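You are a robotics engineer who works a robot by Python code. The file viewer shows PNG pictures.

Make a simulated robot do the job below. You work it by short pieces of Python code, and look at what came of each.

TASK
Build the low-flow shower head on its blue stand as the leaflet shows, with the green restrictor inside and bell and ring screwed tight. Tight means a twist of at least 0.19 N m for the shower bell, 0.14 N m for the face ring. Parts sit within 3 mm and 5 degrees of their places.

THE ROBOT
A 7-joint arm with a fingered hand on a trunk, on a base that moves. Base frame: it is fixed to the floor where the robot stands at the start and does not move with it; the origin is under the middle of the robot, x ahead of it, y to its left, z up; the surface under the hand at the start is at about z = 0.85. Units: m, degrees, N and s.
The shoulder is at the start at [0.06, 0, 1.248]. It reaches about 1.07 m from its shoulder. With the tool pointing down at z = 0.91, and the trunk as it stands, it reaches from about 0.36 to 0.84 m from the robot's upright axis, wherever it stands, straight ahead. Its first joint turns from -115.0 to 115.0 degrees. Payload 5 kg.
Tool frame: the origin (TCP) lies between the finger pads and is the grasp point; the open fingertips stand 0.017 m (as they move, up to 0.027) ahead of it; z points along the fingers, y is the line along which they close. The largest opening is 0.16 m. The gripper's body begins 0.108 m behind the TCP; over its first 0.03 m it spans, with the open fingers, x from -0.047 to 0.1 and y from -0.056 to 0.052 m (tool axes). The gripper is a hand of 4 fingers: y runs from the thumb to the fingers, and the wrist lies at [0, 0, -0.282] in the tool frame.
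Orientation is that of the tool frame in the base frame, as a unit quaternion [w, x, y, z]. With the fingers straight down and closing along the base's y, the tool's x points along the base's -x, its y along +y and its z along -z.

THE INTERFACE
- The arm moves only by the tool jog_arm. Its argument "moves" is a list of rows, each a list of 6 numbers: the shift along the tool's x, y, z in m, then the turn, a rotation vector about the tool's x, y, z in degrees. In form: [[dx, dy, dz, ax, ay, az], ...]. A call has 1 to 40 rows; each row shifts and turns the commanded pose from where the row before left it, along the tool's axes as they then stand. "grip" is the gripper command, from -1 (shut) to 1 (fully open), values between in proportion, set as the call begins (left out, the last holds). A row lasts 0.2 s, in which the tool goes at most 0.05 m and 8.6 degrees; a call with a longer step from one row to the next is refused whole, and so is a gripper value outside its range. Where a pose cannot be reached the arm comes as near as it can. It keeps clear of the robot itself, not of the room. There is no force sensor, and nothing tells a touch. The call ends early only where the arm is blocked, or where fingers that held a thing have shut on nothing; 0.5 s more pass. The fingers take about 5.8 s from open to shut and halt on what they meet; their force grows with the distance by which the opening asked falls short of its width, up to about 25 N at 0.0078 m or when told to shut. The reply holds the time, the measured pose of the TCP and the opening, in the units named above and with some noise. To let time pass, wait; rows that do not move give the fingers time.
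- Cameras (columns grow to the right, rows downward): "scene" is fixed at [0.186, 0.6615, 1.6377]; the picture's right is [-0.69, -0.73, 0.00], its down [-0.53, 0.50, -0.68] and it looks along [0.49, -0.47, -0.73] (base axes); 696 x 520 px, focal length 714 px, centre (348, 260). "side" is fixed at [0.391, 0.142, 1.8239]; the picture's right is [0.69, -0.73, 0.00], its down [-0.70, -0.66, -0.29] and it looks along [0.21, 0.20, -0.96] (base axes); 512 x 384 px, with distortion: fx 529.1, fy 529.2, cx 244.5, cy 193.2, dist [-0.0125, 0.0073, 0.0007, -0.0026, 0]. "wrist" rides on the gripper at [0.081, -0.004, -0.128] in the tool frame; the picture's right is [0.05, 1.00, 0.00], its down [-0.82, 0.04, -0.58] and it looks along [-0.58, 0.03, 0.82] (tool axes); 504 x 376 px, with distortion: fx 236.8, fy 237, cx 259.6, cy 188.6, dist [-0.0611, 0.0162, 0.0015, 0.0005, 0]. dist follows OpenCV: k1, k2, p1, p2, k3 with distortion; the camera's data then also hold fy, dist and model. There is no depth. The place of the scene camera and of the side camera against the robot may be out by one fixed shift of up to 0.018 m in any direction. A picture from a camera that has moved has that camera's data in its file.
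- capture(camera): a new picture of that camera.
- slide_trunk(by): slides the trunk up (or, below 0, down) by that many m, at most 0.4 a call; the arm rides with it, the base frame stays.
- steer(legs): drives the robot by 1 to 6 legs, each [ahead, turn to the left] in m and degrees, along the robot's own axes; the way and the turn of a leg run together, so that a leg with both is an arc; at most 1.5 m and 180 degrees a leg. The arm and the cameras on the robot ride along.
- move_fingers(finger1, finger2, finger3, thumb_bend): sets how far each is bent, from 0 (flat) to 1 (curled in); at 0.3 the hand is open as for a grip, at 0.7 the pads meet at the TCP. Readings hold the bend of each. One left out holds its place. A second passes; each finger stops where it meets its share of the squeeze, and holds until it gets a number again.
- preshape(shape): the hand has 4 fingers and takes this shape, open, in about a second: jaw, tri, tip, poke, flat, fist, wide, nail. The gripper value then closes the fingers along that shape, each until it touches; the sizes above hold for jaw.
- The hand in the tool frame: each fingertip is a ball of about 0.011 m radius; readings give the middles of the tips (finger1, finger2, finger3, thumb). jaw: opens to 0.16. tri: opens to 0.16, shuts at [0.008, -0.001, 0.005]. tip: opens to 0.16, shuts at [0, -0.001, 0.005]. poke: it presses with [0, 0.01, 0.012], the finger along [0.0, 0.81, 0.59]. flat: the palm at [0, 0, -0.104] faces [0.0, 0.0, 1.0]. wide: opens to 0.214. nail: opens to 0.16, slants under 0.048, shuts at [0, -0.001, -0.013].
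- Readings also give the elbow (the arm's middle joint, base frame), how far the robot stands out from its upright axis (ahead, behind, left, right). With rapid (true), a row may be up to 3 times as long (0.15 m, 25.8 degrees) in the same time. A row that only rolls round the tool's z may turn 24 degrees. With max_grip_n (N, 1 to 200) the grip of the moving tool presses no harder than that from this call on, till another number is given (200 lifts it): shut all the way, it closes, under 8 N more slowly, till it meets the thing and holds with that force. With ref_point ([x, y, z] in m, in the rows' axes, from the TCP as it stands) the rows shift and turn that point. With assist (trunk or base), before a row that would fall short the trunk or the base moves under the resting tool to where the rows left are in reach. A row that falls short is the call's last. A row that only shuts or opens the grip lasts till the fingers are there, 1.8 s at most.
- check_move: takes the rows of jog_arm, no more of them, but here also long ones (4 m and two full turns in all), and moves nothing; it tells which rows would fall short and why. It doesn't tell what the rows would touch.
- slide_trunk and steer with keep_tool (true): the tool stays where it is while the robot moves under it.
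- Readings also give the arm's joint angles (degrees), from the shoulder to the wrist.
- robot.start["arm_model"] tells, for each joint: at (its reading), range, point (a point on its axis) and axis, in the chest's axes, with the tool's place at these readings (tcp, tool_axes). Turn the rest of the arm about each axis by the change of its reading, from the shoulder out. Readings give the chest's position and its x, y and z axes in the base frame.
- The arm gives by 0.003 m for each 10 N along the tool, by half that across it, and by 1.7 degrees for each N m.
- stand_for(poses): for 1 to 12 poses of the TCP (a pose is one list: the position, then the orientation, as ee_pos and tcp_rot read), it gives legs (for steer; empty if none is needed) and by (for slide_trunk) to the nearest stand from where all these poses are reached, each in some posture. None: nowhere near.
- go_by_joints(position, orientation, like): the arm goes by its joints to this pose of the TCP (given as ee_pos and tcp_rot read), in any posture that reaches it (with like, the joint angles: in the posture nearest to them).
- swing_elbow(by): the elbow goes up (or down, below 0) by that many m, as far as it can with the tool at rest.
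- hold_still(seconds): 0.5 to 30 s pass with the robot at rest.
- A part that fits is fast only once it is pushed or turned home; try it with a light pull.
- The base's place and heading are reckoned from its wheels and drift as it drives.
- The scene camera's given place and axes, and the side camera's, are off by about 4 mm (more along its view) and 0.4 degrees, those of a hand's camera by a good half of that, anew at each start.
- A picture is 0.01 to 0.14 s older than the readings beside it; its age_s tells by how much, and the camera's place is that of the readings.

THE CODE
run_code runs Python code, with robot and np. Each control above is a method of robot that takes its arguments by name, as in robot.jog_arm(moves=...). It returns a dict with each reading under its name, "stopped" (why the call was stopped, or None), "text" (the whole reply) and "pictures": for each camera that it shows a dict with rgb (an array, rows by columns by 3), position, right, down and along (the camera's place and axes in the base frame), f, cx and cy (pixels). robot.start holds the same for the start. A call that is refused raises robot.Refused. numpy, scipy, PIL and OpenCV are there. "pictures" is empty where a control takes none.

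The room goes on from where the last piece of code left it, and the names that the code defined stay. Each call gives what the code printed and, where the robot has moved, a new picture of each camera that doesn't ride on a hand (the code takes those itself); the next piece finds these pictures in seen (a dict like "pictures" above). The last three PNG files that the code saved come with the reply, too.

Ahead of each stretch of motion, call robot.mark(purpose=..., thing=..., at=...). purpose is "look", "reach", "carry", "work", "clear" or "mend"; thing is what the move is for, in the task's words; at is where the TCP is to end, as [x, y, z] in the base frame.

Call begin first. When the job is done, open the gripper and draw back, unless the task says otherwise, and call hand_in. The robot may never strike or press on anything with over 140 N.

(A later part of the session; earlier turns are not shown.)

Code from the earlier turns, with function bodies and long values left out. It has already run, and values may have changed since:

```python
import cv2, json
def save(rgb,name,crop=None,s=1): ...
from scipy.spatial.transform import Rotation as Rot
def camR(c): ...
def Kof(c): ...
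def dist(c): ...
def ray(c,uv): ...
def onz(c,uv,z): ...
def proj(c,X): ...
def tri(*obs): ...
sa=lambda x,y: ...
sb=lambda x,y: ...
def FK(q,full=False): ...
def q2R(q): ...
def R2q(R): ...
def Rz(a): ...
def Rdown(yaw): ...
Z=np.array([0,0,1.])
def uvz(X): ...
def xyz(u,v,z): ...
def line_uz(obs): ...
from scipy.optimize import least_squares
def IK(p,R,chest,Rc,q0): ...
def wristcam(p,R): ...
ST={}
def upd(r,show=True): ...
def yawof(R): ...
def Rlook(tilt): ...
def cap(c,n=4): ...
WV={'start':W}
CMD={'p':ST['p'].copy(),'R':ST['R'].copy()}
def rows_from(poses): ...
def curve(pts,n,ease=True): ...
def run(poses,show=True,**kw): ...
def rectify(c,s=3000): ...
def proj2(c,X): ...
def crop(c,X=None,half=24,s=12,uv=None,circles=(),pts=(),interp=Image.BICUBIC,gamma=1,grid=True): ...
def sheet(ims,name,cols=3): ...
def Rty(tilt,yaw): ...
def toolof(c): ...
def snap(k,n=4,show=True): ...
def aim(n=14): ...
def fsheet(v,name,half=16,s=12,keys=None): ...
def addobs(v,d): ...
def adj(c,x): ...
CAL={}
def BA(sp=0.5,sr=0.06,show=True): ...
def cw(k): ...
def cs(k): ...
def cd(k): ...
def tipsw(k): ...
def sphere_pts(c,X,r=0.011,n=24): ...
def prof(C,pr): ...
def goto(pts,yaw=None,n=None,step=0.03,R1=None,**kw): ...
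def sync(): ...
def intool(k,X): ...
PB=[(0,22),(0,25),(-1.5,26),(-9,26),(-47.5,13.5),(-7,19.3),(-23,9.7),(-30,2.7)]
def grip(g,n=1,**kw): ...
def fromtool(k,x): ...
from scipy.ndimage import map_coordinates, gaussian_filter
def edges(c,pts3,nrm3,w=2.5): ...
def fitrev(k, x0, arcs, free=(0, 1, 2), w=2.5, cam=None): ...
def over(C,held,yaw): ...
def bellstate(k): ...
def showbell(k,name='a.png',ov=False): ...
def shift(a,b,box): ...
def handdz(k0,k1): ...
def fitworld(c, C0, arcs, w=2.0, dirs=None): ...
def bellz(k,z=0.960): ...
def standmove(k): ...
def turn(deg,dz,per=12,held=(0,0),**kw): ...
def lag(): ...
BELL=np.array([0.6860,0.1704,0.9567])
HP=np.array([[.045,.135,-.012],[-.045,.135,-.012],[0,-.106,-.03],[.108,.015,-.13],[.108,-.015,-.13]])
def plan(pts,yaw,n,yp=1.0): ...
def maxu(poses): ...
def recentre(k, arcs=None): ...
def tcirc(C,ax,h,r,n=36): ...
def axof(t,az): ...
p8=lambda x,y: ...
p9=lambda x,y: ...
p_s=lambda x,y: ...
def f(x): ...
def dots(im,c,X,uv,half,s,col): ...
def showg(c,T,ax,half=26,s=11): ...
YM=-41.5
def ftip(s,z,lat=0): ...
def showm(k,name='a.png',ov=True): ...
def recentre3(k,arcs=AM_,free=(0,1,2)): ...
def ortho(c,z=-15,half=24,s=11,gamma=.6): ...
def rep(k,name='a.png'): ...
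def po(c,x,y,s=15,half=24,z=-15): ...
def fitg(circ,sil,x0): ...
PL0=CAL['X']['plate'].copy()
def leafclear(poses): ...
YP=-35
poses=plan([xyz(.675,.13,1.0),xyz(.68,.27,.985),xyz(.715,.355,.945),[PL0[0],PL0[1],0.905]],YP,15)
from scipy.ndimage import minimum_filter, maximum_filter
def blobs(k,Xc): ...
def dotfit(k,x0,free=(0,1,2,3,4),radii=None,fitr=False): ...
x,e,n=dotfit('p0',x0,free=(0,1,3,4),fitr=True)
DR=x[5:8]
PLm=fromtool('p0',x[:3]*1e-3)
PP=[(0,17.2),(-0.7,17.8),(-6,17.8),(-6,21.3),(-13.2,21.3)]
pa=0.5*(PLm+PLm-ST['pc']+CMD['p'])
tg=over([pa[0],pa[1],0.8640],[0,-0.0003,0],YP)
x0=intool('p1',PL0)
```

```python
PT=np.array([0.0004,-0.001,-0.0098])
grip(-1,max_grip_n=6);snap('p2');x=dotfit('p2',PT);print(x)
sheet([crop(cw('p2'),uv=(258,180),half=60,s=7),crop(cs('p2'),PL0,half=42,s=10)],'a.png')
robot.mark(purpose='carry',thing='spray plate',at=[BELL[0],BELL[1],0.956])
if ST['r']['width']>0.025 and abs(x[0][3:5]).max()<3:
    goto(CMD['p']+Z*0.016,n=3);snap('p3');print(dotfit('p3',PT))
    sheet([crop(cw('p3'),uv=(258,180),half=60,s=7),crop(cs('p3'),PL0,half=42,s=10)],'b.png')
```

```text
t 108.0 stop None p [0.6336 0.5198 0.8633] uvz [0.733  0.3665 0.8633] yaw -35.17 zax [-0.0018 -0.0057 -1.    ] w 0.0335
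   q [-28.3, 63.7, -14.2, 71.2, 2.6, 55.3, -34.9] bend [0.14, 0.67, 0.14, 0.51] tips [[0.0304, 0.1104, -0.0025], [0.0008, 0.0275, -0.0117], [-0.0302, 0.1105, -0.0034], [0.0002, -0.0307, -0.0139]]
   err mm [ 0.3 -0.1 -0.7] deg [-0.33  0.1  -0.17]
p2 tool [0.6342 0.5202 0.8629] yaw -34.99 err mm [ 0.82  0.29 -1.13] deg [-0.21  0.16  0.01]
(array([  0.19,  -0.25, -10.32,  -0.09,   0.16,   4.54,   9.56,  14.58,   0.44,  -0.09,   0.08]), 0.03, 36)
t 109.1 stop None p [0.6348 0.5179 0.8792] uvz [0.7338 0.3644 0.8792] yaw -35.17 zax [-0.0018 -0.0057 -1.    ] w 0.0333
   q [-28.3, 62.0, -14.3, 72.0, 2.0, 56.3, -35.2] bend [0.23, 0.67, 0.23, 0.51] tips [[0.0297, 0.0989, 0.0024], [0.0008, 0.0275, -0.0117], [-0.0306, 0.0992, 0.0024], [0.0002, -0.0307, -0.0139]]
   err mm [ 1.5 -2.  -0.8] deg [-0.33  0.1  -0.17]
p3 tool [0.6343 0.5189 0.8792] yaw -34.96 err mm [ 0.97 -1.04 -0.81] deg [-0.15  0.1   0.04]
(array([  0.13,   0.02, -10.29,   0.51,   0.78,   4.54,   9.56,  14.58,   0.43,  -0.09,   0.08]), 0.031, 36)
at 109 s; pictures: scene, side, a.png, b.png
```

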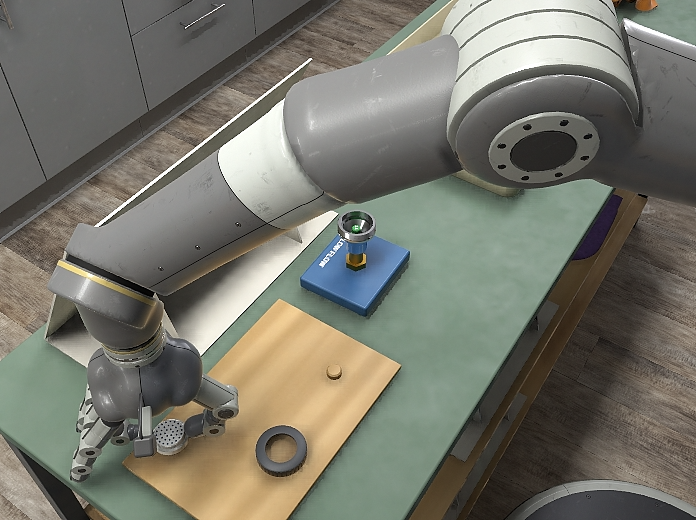

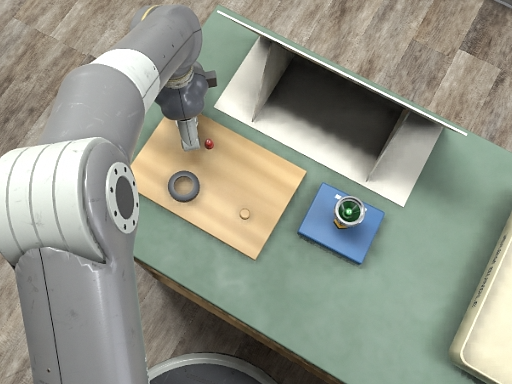

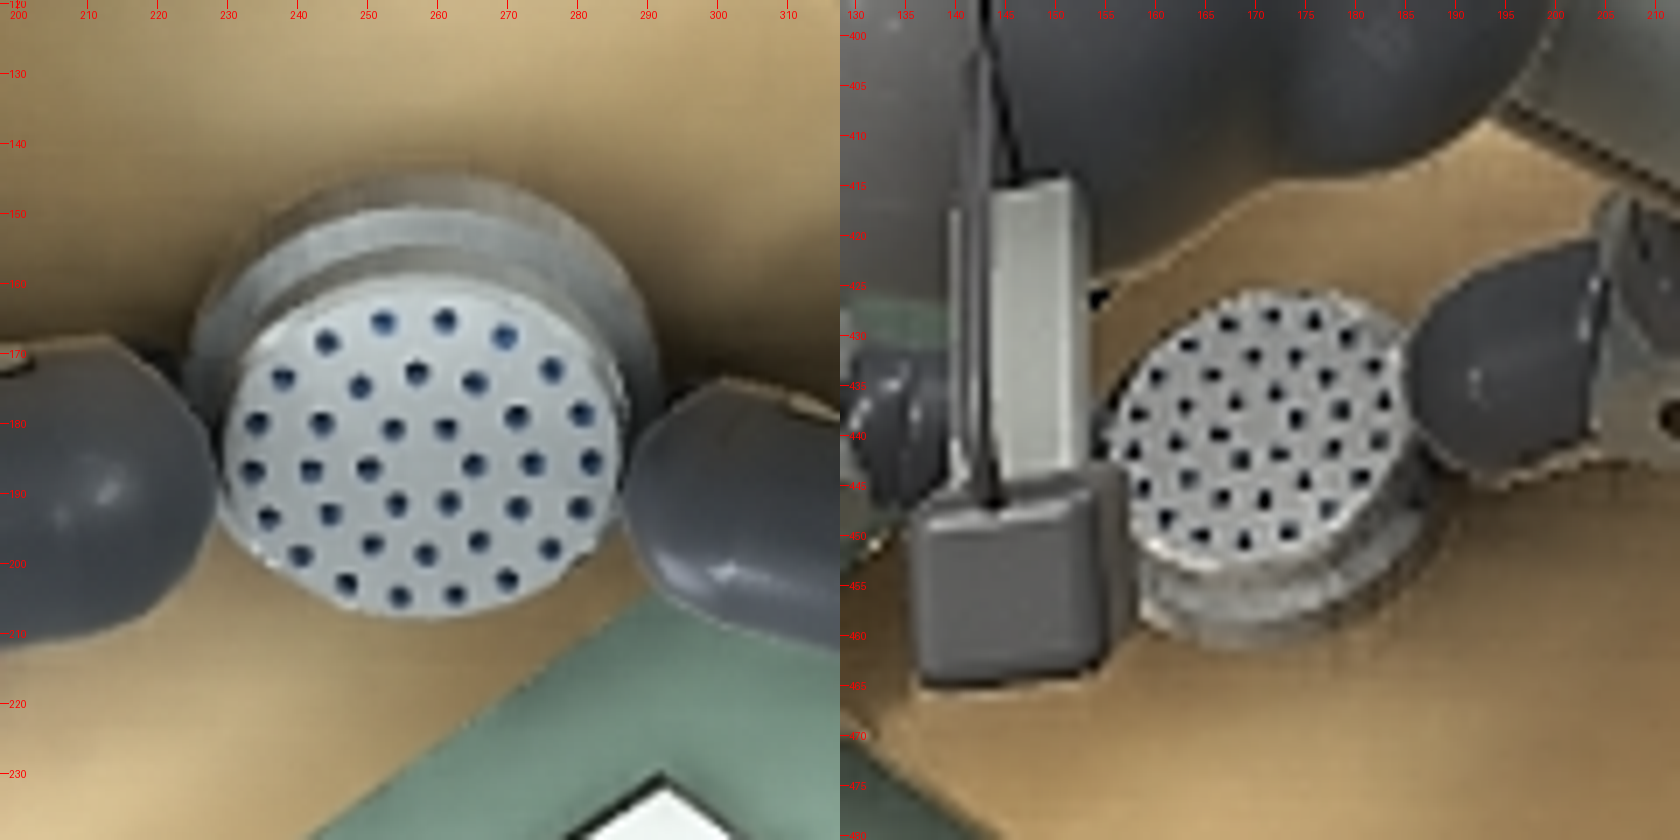

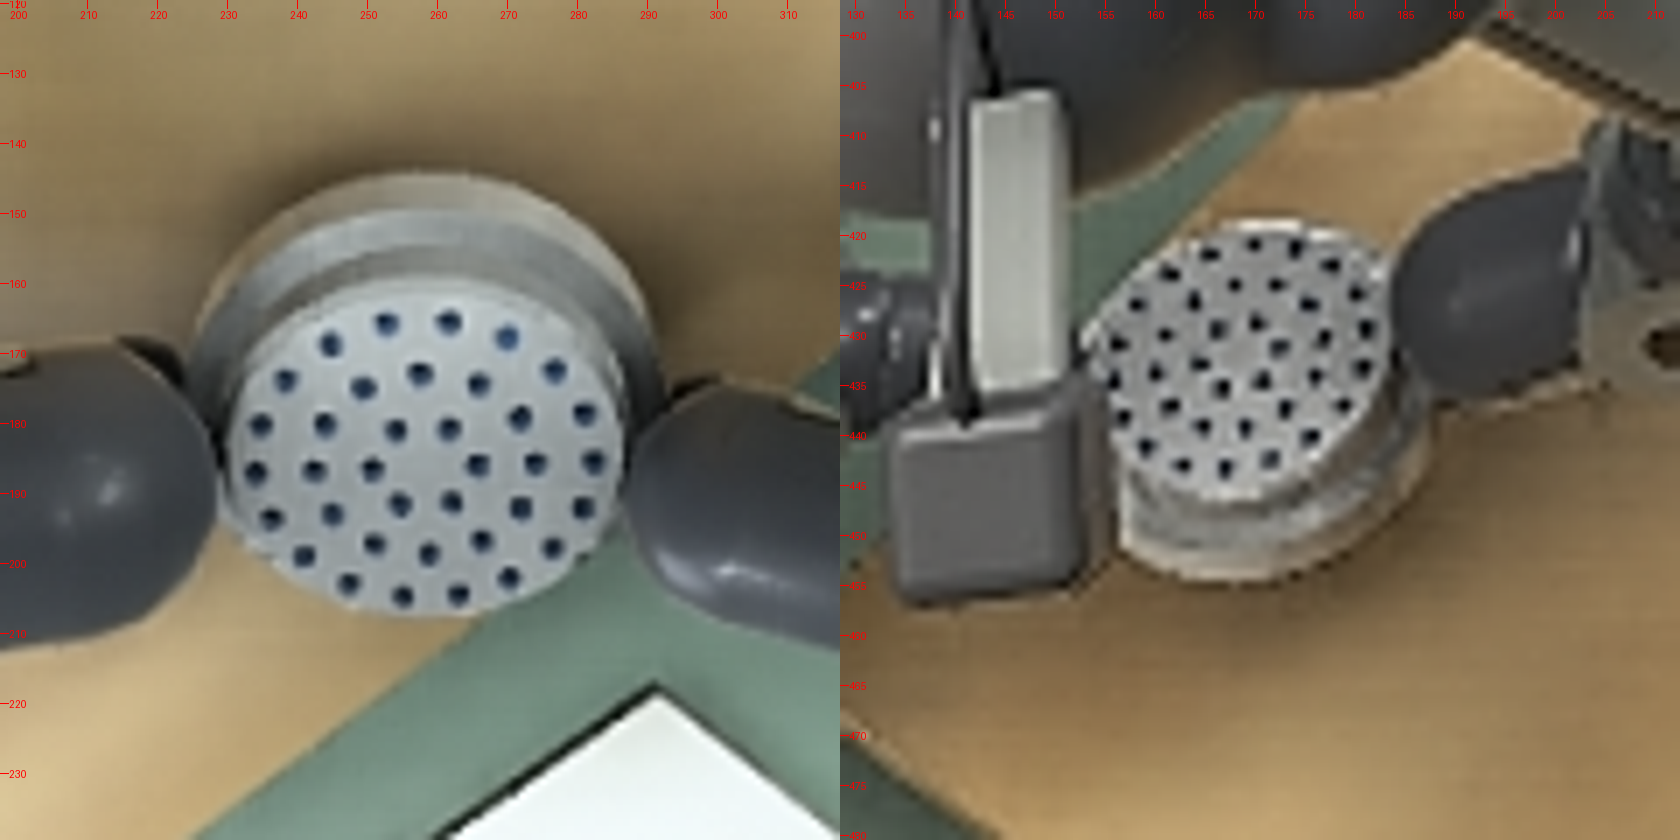

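```python
PT=np.array([0.0002,0.0,-0.0103])
tg=over(BELL,[0.0003,-0.0001,0.013],-20)
poses=plan([xyz(.72,.355,.935),xyz(.69,.26,.98),xyz(.695,.09,.992),xyz(.7065,.02,.985),tg],-20,18)
print(leafclear(poses))
run(poses);CMD['yaw']=-20;snap('p4')
AB3=[(0,22,-70,70),(0,25.2,-80,80)]
def pstate(k):
    x=dotfit(k,PT)[0];print('plate',x[:5]);print('bell by readings',intool(k,BELL)*1000)
    print(fitrev(k,intool(k,BELL),AB3,free=(0,1)),fitrev(k,intool(k,BELL),AB3))
    g=fromtool(k,x[:3]*1e-3)
    sheet([crop(cw(k),uv=(258,170),half=52,s=8,circles=prof(np.r_[g[:2],BELL[2]],PB[:4])),crop(cs(k),BELL+Z*.005,half=26,s=16,circles=prof(np.r_[BELL[:2],g[2]],PP))],'b.png')
pstate('p4')
```

```text
[0.075 0.075 0.071 0.064 0.05  0.037 0.04  0.049 0.053 0.055 0.054 0.052 0.05  0.048 0.044 0.041 0.04  0.038]
t 113.2 stop None p [0.6862 0.1696 0.9677] uvz [0.7067 0.0134 0.9677] yaw -20.51 zax [-0.0043 -0.0013 -1.    ] w 0.0332
   q [1.7, 38.2, -12.8, 103.6, 0.3, 46.2, -78.2] bend [0.23, 0.67, 0.23, 0.51] tips [[0.0297, 0.0989, 0.0024], [0.0008, 0.0275, -0.0117], [-0.0306, 0.0992, 0.0024], [-0.0006, -0.0311, -0.0128]]
   err mm [-0.1 -0.8 -2. ] deg [-0.07  0.25 -0.51]
p4 tool [0.6867 0.1696 0.9693] yaw -20.40 err mm [ 0.43 -0.83 -0.4 ] deg [-0.02  0.08 -0.4 ]
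plate [  0.1   -0.4  -10.12  -0.44   0.86]
bell by readings [ 0.9784  0.5404 12.6034]
(array([-0.44,  0.77, 12.6 ,  0.  ,  0.  ]), 0.1, 88) (array([ 0.41,  0.71, 10.35,  0.  ,  0.  ]), 0.09, 89)
at 113 s; pictures: scene, side, b.png
```

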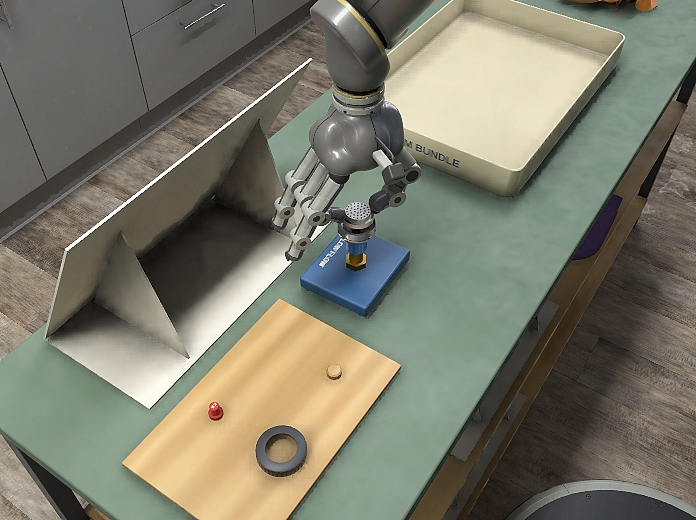

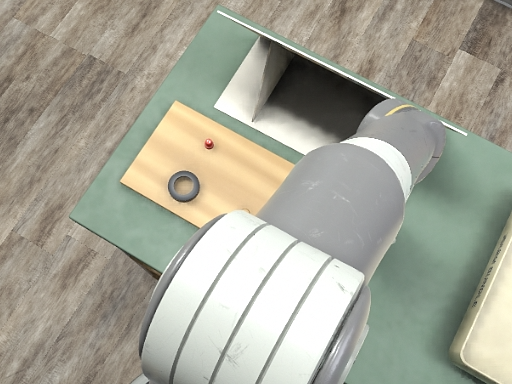

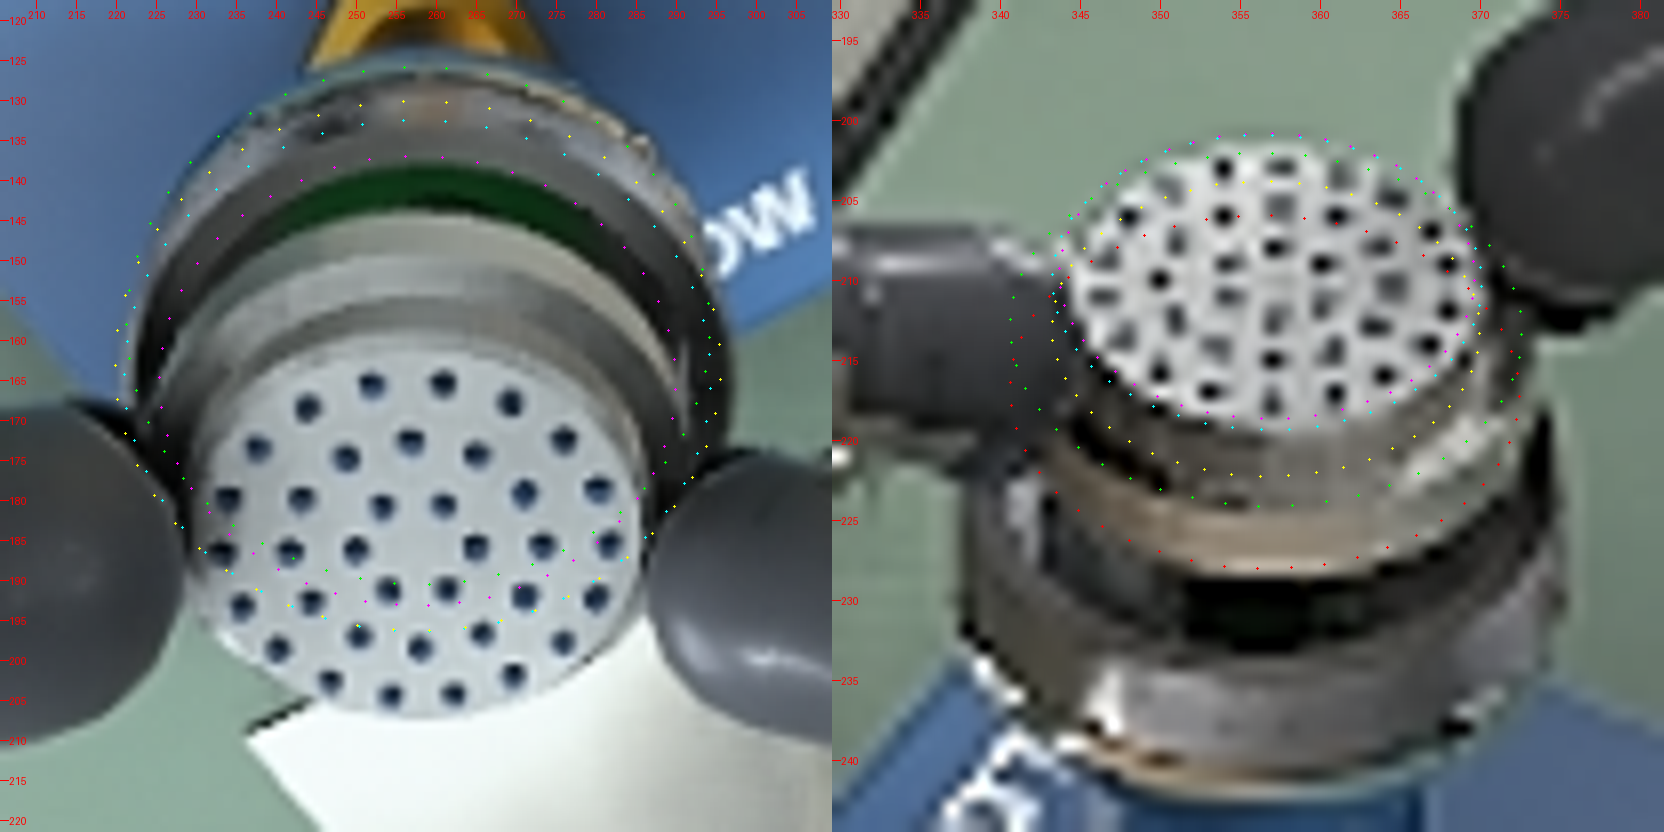

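```python
goto(CMD['p']+CMD['R']@np.array([0,0.0006,0.0078]),n=3);snap('p5');pstate('p5')
```

```text
t 114.0 stop None p [0.687  0.1689 0.9597] uvz [0.7073 0.0125 0.9597] yaw -20.51 zax [-0.0043 -0.0013 -1.    ] w 0.0332
   q [1.9, 38.9, -12.6, 103.5, 0.7, 45.3, -78.0] bend [0.23, 0.67, 0.23, 0.51] tips [[0.0297, 0.0989, 0.0024], [0.0008, 0.0275, -0.0117], [-0.0306, 0.0992, 0.0024], [-0.0006, -0.0311, -0.0128]]
   err mm [ 0.5 -2.1 -2.2] deg [-0.07  0.25 -0.51]
p5 tool [0.6874 0.1701 0.9614] yaw -20.54 err mm [ 0.88 -0.89 -0.55] deg [-0.02  0.11 -0.54]
plate [  0.12  -0.4  -10.14  -0.42   0.88]
bell by readings [ 1.4226 -0.1776  4.6553]
(array([ 0.31, -0.7 ,  4.66,  0.  ,  0.  ]), 0.39, 50) (array([  7.2 ,  -1.72, -11.68,   0.  ,   0.  ]), 0.41, 59)
at 114 s; pictures: scene, side, b.png
```

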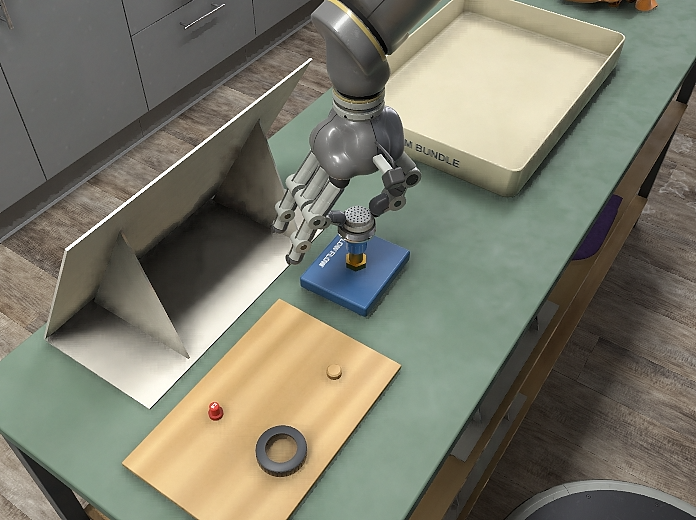

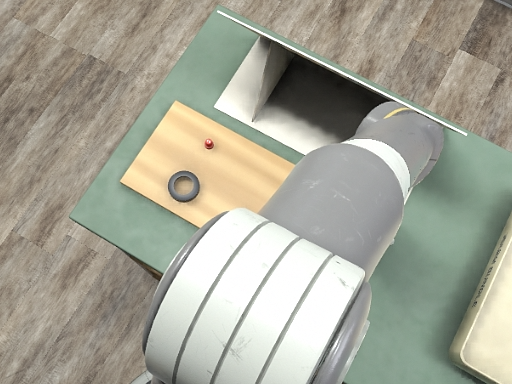

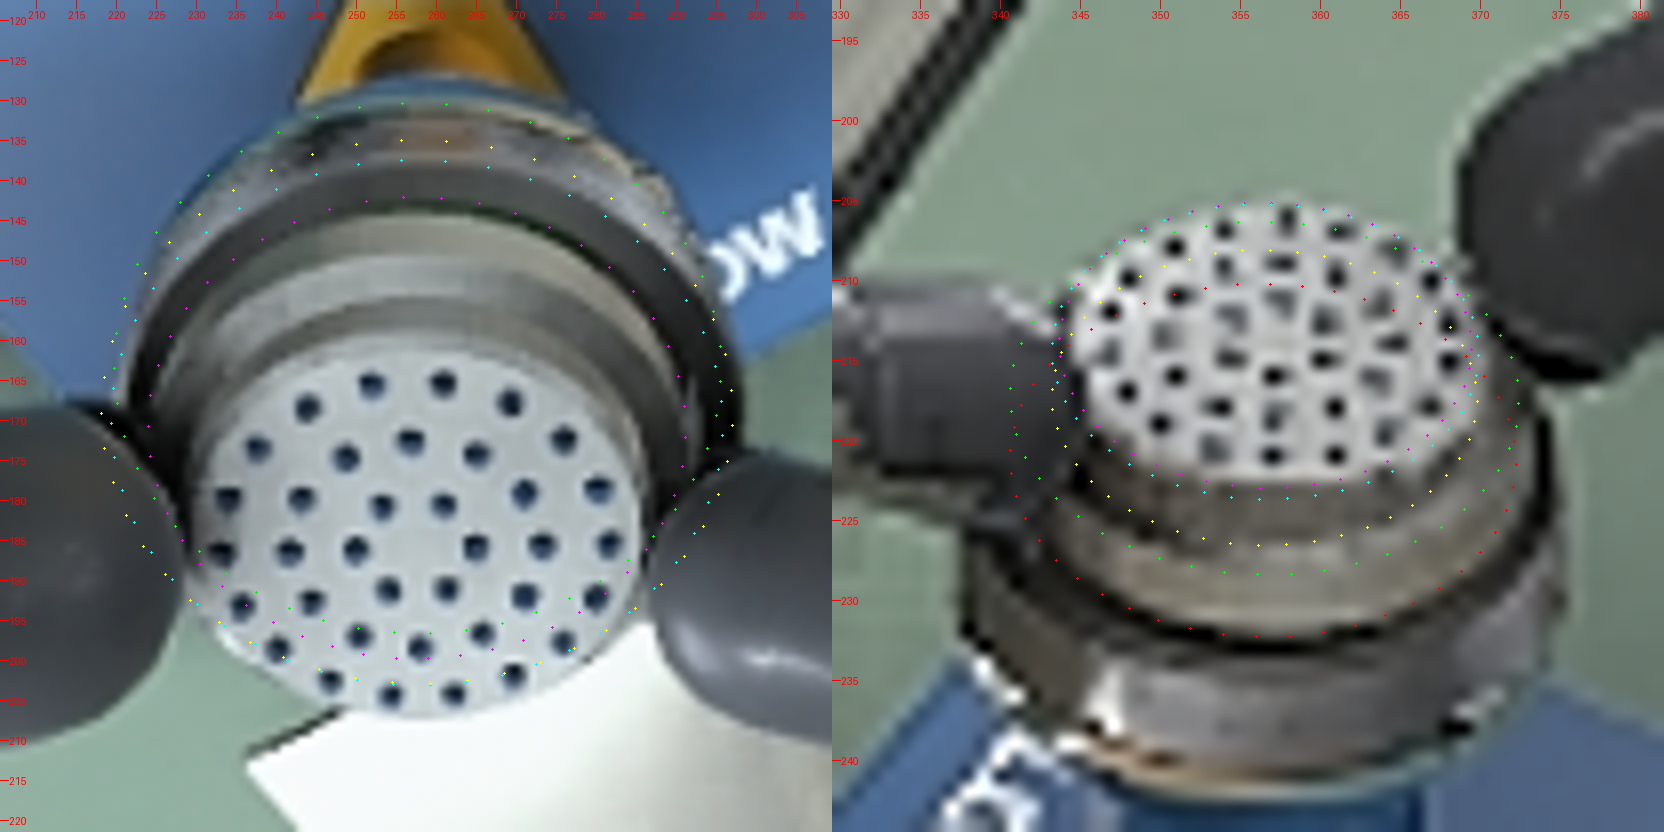

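```python
AB3=[(0,25.2,-60,60),(-1.5,25.8,75,88),(-1.5,25.8,-88,-75)]
def pstate(k,z=None):
    x=dotfit(k,PT)[0];print('plate',x[:5]);b=intool(k,BELL);print('bell by readings',b*1000)
    b[:2]=[0.0003,0.0002];b[2]-=.0008;print(fitrev(k,b,AB3,free=(0,1),w=2))
    g=fromtool(k,x[:3]*1e-3)
    sheet([crop(cw(k),uv=(258,170),half=52,s=8,circles=prof(np.r_[g[:2],BELL[2]],PB[:4]),gamma=.75),crop(cs(k),BELL+Z*.005,half=26,s=16,circles=prof(np.r_[BELL[:2],g[2]],PP),gamma=.75)],'b.png')
pstate('p5')
goto(CMD['p']+CMD['R']@np.array([0,0.0010,0.0003]),n=2);snap('p6');pstate('p6')
```

```text
plate [  0.12  -0.4  -10.14  -0.42   0.88]
bell by readings [ 1.4226 -0.1776  4.6553]
(array([0.12, 0.77, 3.86, 0.  , 0.  ]), 0.08, 51)
t 114.7 stop None p [0.6871 0.171  0.9608] uvz [0.7079 0.0145 0.9608] yaw -20.51 zax [-0.0023 -0.0016 -1.    ] w 0.0332
   q [1.7, 38.9, -12.6, 103.5, 0.7, 45.3, -77.8] bend [0.23, 0.67, 0.23, 0.51] tips [[0.0297, 0.0989, 0.0024], [0.0008, 0.0275, -0.0117], [-0.0306, 0.0992, 0.0024], [-0.0006, -0.0311, -0.0128]]
   err mm [ 0.2 -0.9 -0.8] deg [-0.09  0.13 -0.51]
p6 tool [0.6857 0.1707 0.961 ] yaw -20.56 err mm [-1.12 -1.16 -0.62] deg [-0.11  0.05 -0.56]
plate [  0.09  -0.4  -10.1   -0.43   0.86]
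bell by readings [-0.3612 -0.2087  4.2805]
(array([-0.71, -0.87,  3.48,  0.  ,  0.  ]), 0.11, 54)
at 115 s; pictures: scene, side, b.png
```

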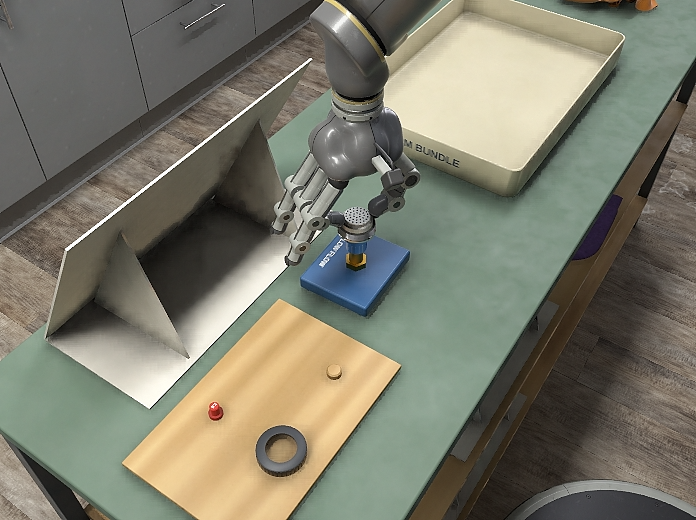

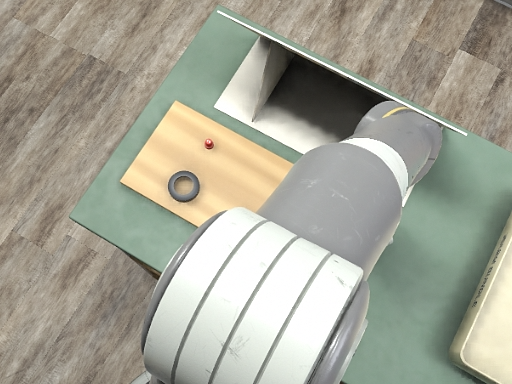

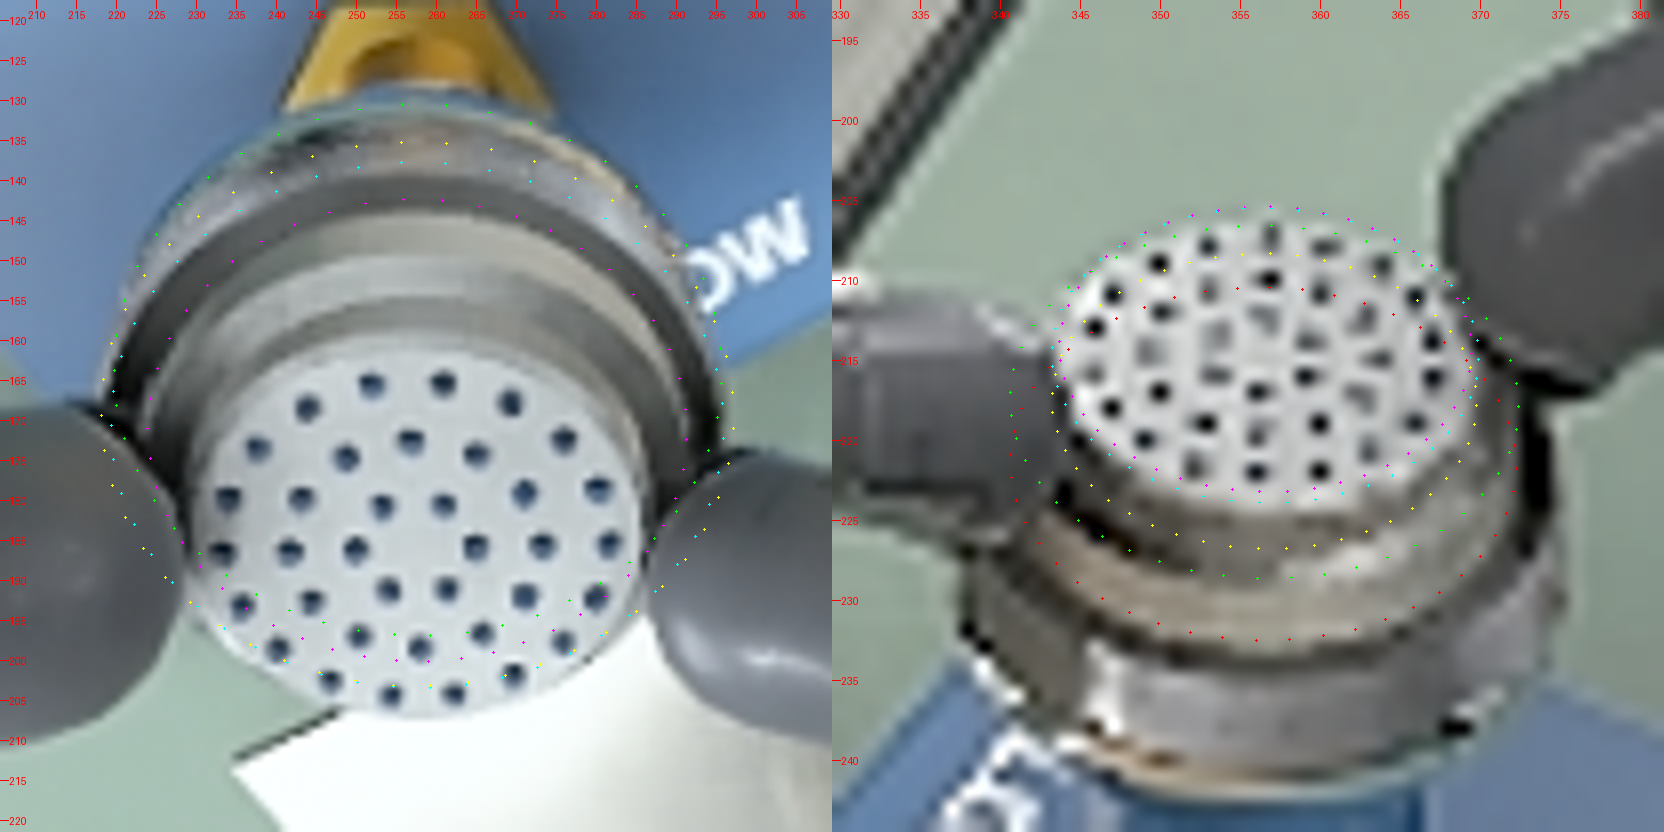

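```python
p0=CMD['p'].copy();R=CMD['R']
run([(p0+R@np.array(d),R) for d in [[-.0007,-.0003,0.0003],[-.0007,-.0003,.002],[-.0007,-.0003,.004]]]);snap('p7');pstate('p7');print(handdz('p6','p7'))
```

```text
t 115.6 stop None p [0.6871 0.1702 0.9561] uvz [0.7077 0.0137 0.9561] yaw -20.51 zax [-0.0023 -0.0016 -1.    ] w 0.0332
   q [1.9, 39.5, -12.4, 103.4, 0.9, 44.8, -77.8] bend [0.23, 0.67, 0.23, 0.51] tips [[0.0297, 0.0989, 0.0024], [0.0008, 0.0275, -0.0117], [-0.0306, 0.0992, 0.0024], [-0.0006, -0.0311, -0.0128]]
   err mm [-0.3 -1.2 -1.5] deg [-0.09  0.13 -0.51]
p7 tool [0.6878 0.1708 0.9573] yaw -20.42 err mm [ 0.43 -0.53 -0.33] deg [-0.01  0.03 -0.42]
plate [ -0.49  -0.4  -10.03  -0.1    4.05]
bell by readings [ 1.5749 -1.0566  0.5667]
(array([ 0.29, -0.49, -0.23,  0.  ,  0.  ]), 0.1, 49)
(-3.23, -0.44, 0.971)
at 116 s; pictures: scene, side, b.png
```

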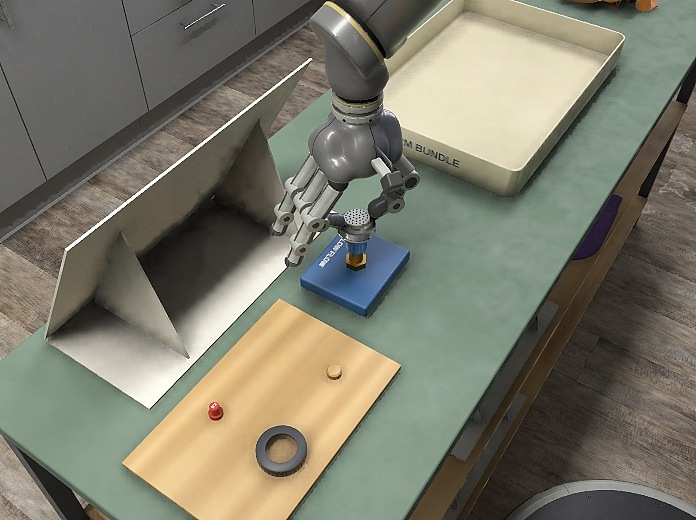

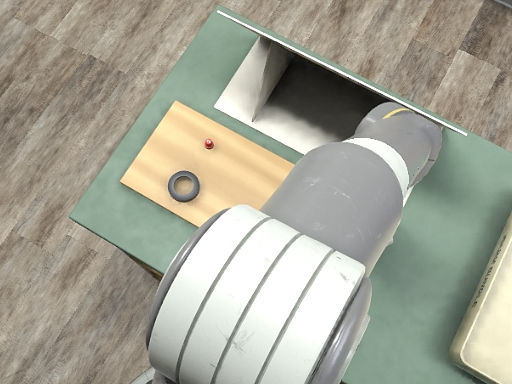

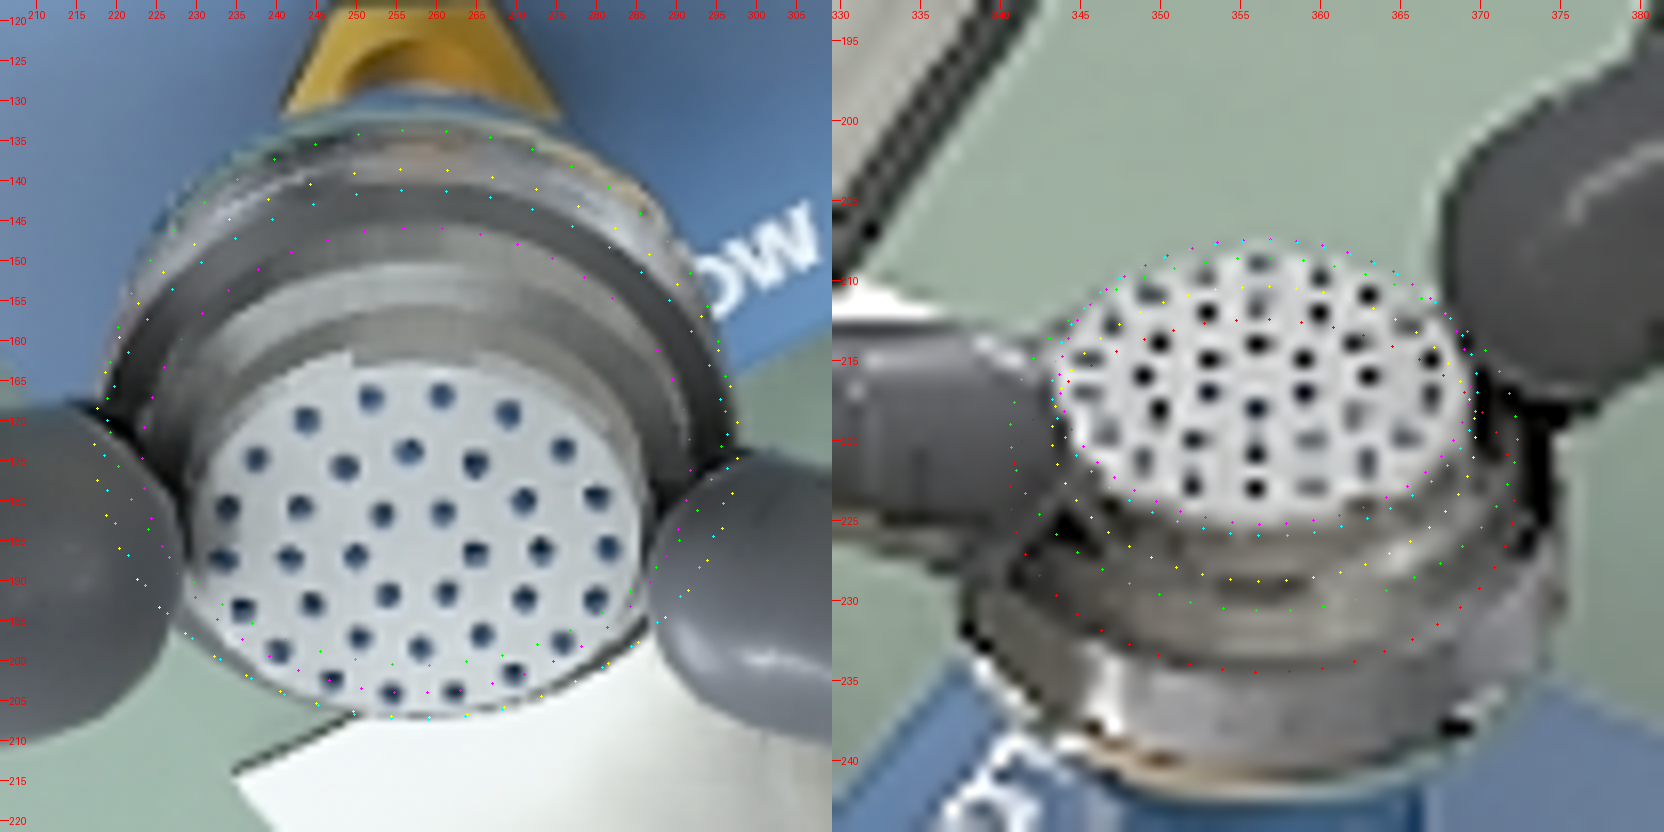

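```python
goto(CMD['p']+CMD['R']@np.array([-0.0002,0,0.0018]),n=2);snap('p8');pstate('p8');print(handdz('p7','p8'))
```

```text
t 116.3 stop None p [0.6872 0.1695 0.9543] uvz [0.7077 0.013  0.9543] yaw -20.51 zax [-0.0023 -0.0016 -1.    ] w 0.0334
   q [2.0, 39.7, -12.4, 103.3, 0.9, 44.7, -77.8] bend [0.23, 0.67, 0.23, 0.51] tips [[0.0297, 0.0989, 0.0024], [0.0008, 0.0275, -0.0117], [-0.0306, 0.0992, 0.0024], [-0.0006, -0.0311, -0.0128]]
   err mm [-0.4 -1.8 -1.5] deg [-0.09  0.13 -0.51]
p8 tool [0.689  0.1696 0.9561] yaw -20.44 err mm [ 1.41 -1.74  0.32] deg [-0.08  0.08 -0.44]
plate [ -0.78  -0.45 -10.11  -0.19   5.92]
bell by readings [ 3.1155 -0.2746 -0.5772]
(array([ 0.17, -0.65, -1.38,  0.  ,  0.  ]), 0.1, 46)
(-1.45, -0.02, 0.99)
at 116 s; pictures: scene, side, b.png
```

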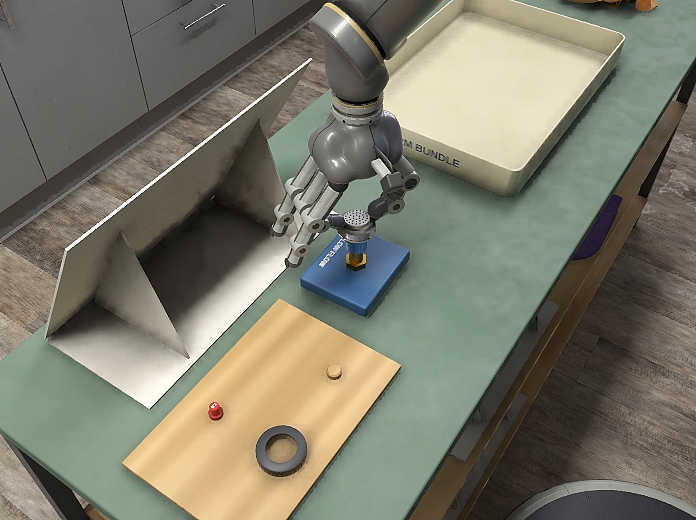

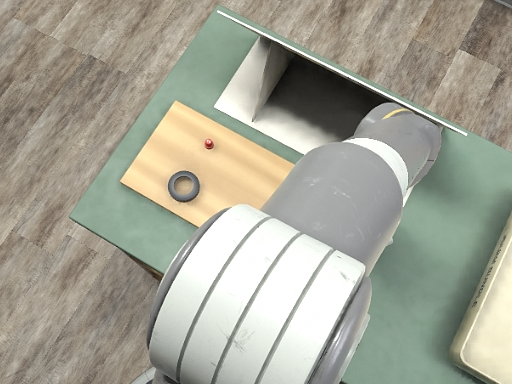

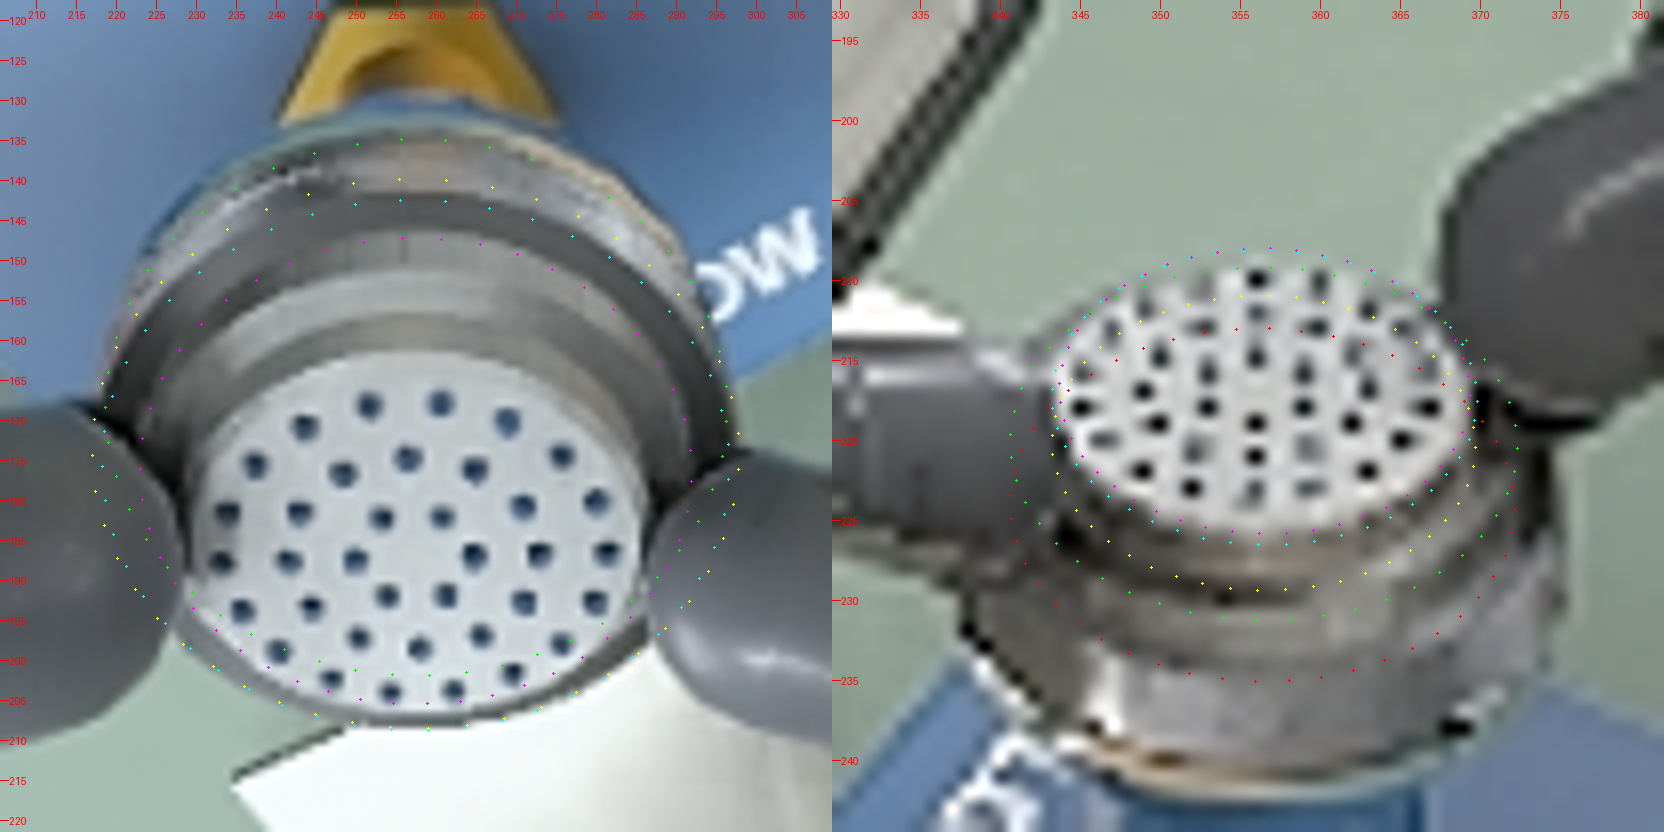

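```python
robot.mark(purpose='clear',thing='spray plate',at=[BELL[0],BELL[1],0.99])
grip(-0.48);snap('p9')
PT=np.array([0.0,-0.0005,-0.0075]);pstate('p9')
```

```text
t 117.4 stop None p [0.6868 0.171  0.954 ] uvz [0.7076 0.0146 0.954 ] yaw -20.51 zax [-0.0023 -0.0016 -1.    ] w 0.04
   q [1.9, 39.7, -12.4, 103.3, 1.0, 44.7, -77.8] bend [0.23, 0.65, 0.23, 0.47] tips [[0.0297, 0.0989, 0.0024], [0.0001, 0.0301, -0.0124], [-0.0306, 0.0992, 0.0024], [0.0, -0.0355, -0.0138]]
   err mm [-0.8 -0.3 -1.8] deg [-0.09  0.13 -0.51]
p9 tool [0.6871 0.1723 0.9548] yaw -20.47 err mm [-0.55  0.99 -1.04] deg [-0.01  0.11 -0.47]
plate [-0.08 -0.76 -8.04  0.05  0.04]
bell by readings [ 0.3292 -2.141  -1.9384]
(array([ 0.24, -0.97, -2.74,  0.  ,  0.  ]), 0.1, 43)
at 117 s; pictures: scene, side, b.png
```

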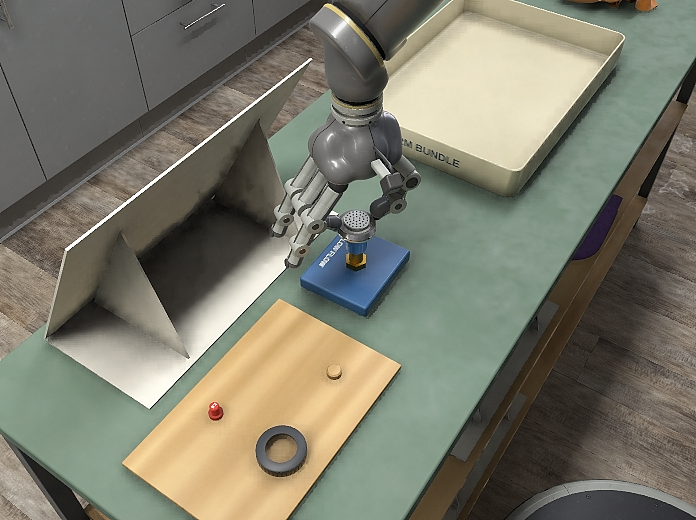

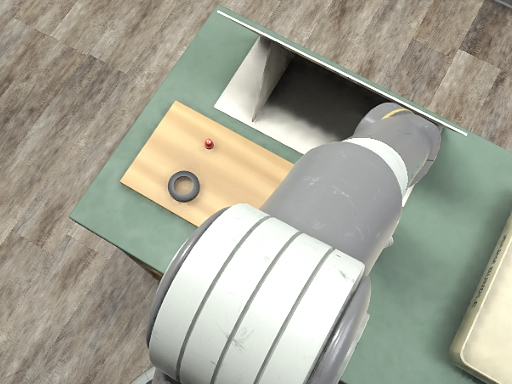

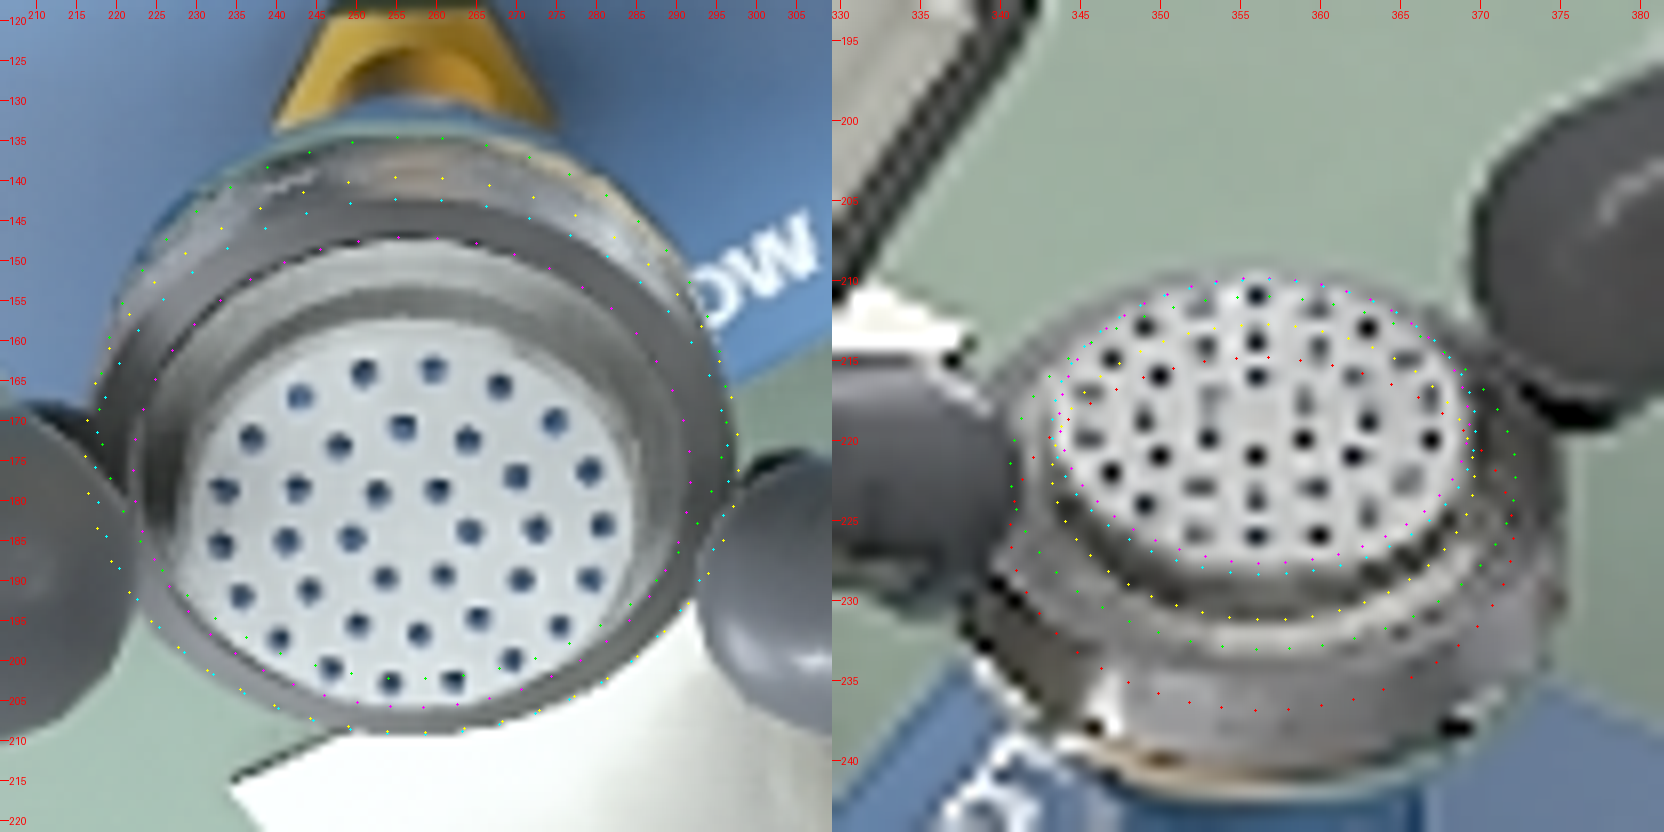

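```python
goto([CMD['p']+Z*0.025,[0.68,0.182,1.005]],n=5,show=False)
upd(robot.preshape(shape='jaw'));sync()
RG0=CAL['X']['ring'].copy()
poses=plan([[0.62,0.29,1.0],[0.55,0.41,0.96],[RG0[0]+.001,RG0[1]+.0005,0.908]],74,15)
print(leafclear(poses),robot.check_move(moves=rows_from(poses))['text'])
robot.mark(purpose='reach',thing='face ring',at=[RG0[0],RG0[1],0.876])
run(poses,grip=-0.03,max_grip_n=12);CMD['yaw']=74;snap('q0')
PR=[(0,18.7),(0,29.2),(-1,30.2),(-13.9,30.2)]
sheet([crop(cw('q0'),RG0,half=51,s=6,circles=prof(RG0,PR)),crop(cs('look2'),RG0,half=31,s=10,circles=prof(RG0,PR)),crop(cw('rel'),RG0,half=22,s=14,circles=prof(RG0,PR)),crop(cs('q0'),BELL,half=28,s=11)],'a.png',2)
```

```text
t 119.8 stop None p [0.6802 0.1813 1.0034] uvz [0.7035 0.0261 1.0034] yaw -19.92 zax [ 0.0039 -0.0007 -1.    ] w 0.1592
   q [-1.3, 34.1, -14.8, 104.2, -1.2, 50.3, -78.2] bend [0.29, 0.31, 0.29, 0.31] tips [[0.0303, 0.092, 0.0065], [-0.0002, 0.0884, 0.0071], [-0.0302, 0.0926, 0.0068], [-0.0006, -0.0882, 0.0062]]
aim diff [-0.1  -0.66 -0.6 ] [ 0.02 -0.01 -0.2 ]
[0.064 0.08  0.098 0.118 0.139 0.161 0.184 0.183 0.179 0.174 0.167 0.159 0.149 0.139 0.131] every row is in reach
fingertips at the last pose, as now bent (base frame): [[0.44, 0.43, 0.902], [0.451, 0.458, 0.901], [0.457, 0.487, 0.902], [0.621, 0.409, 0.902]]
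t 123.3 stop None p [0.5373 0.4327 0.9073] uvz [0.6198 0.3029 0.9073] yaw 74.06 zax [ 0.  0. -1.] w 0.0773
   q [-13.5, 44.4, 8.9, 103.3, -21.5, 38.6, -119.7] bend [0.51, 0.51, 0.51, 0.51] tips [[0.03, 0.0487, 0.0066], [-0.0002, 0.0484, 0.0054], [-0.0296, 0.0486, 0.006], [0.0003, -0.0519, 0.0037]]
   err mm [ 0.7 -0.4 -0.7] deg [0.   0.   0.06]
q0 tool [0.5363 0.4322 0.908 ] yaw 74.11 err mm [-0.29 -0.94  0.02] deg [-0.22 -0.09  0.11]
at 123 s; pictures: scene, side, a.png
```

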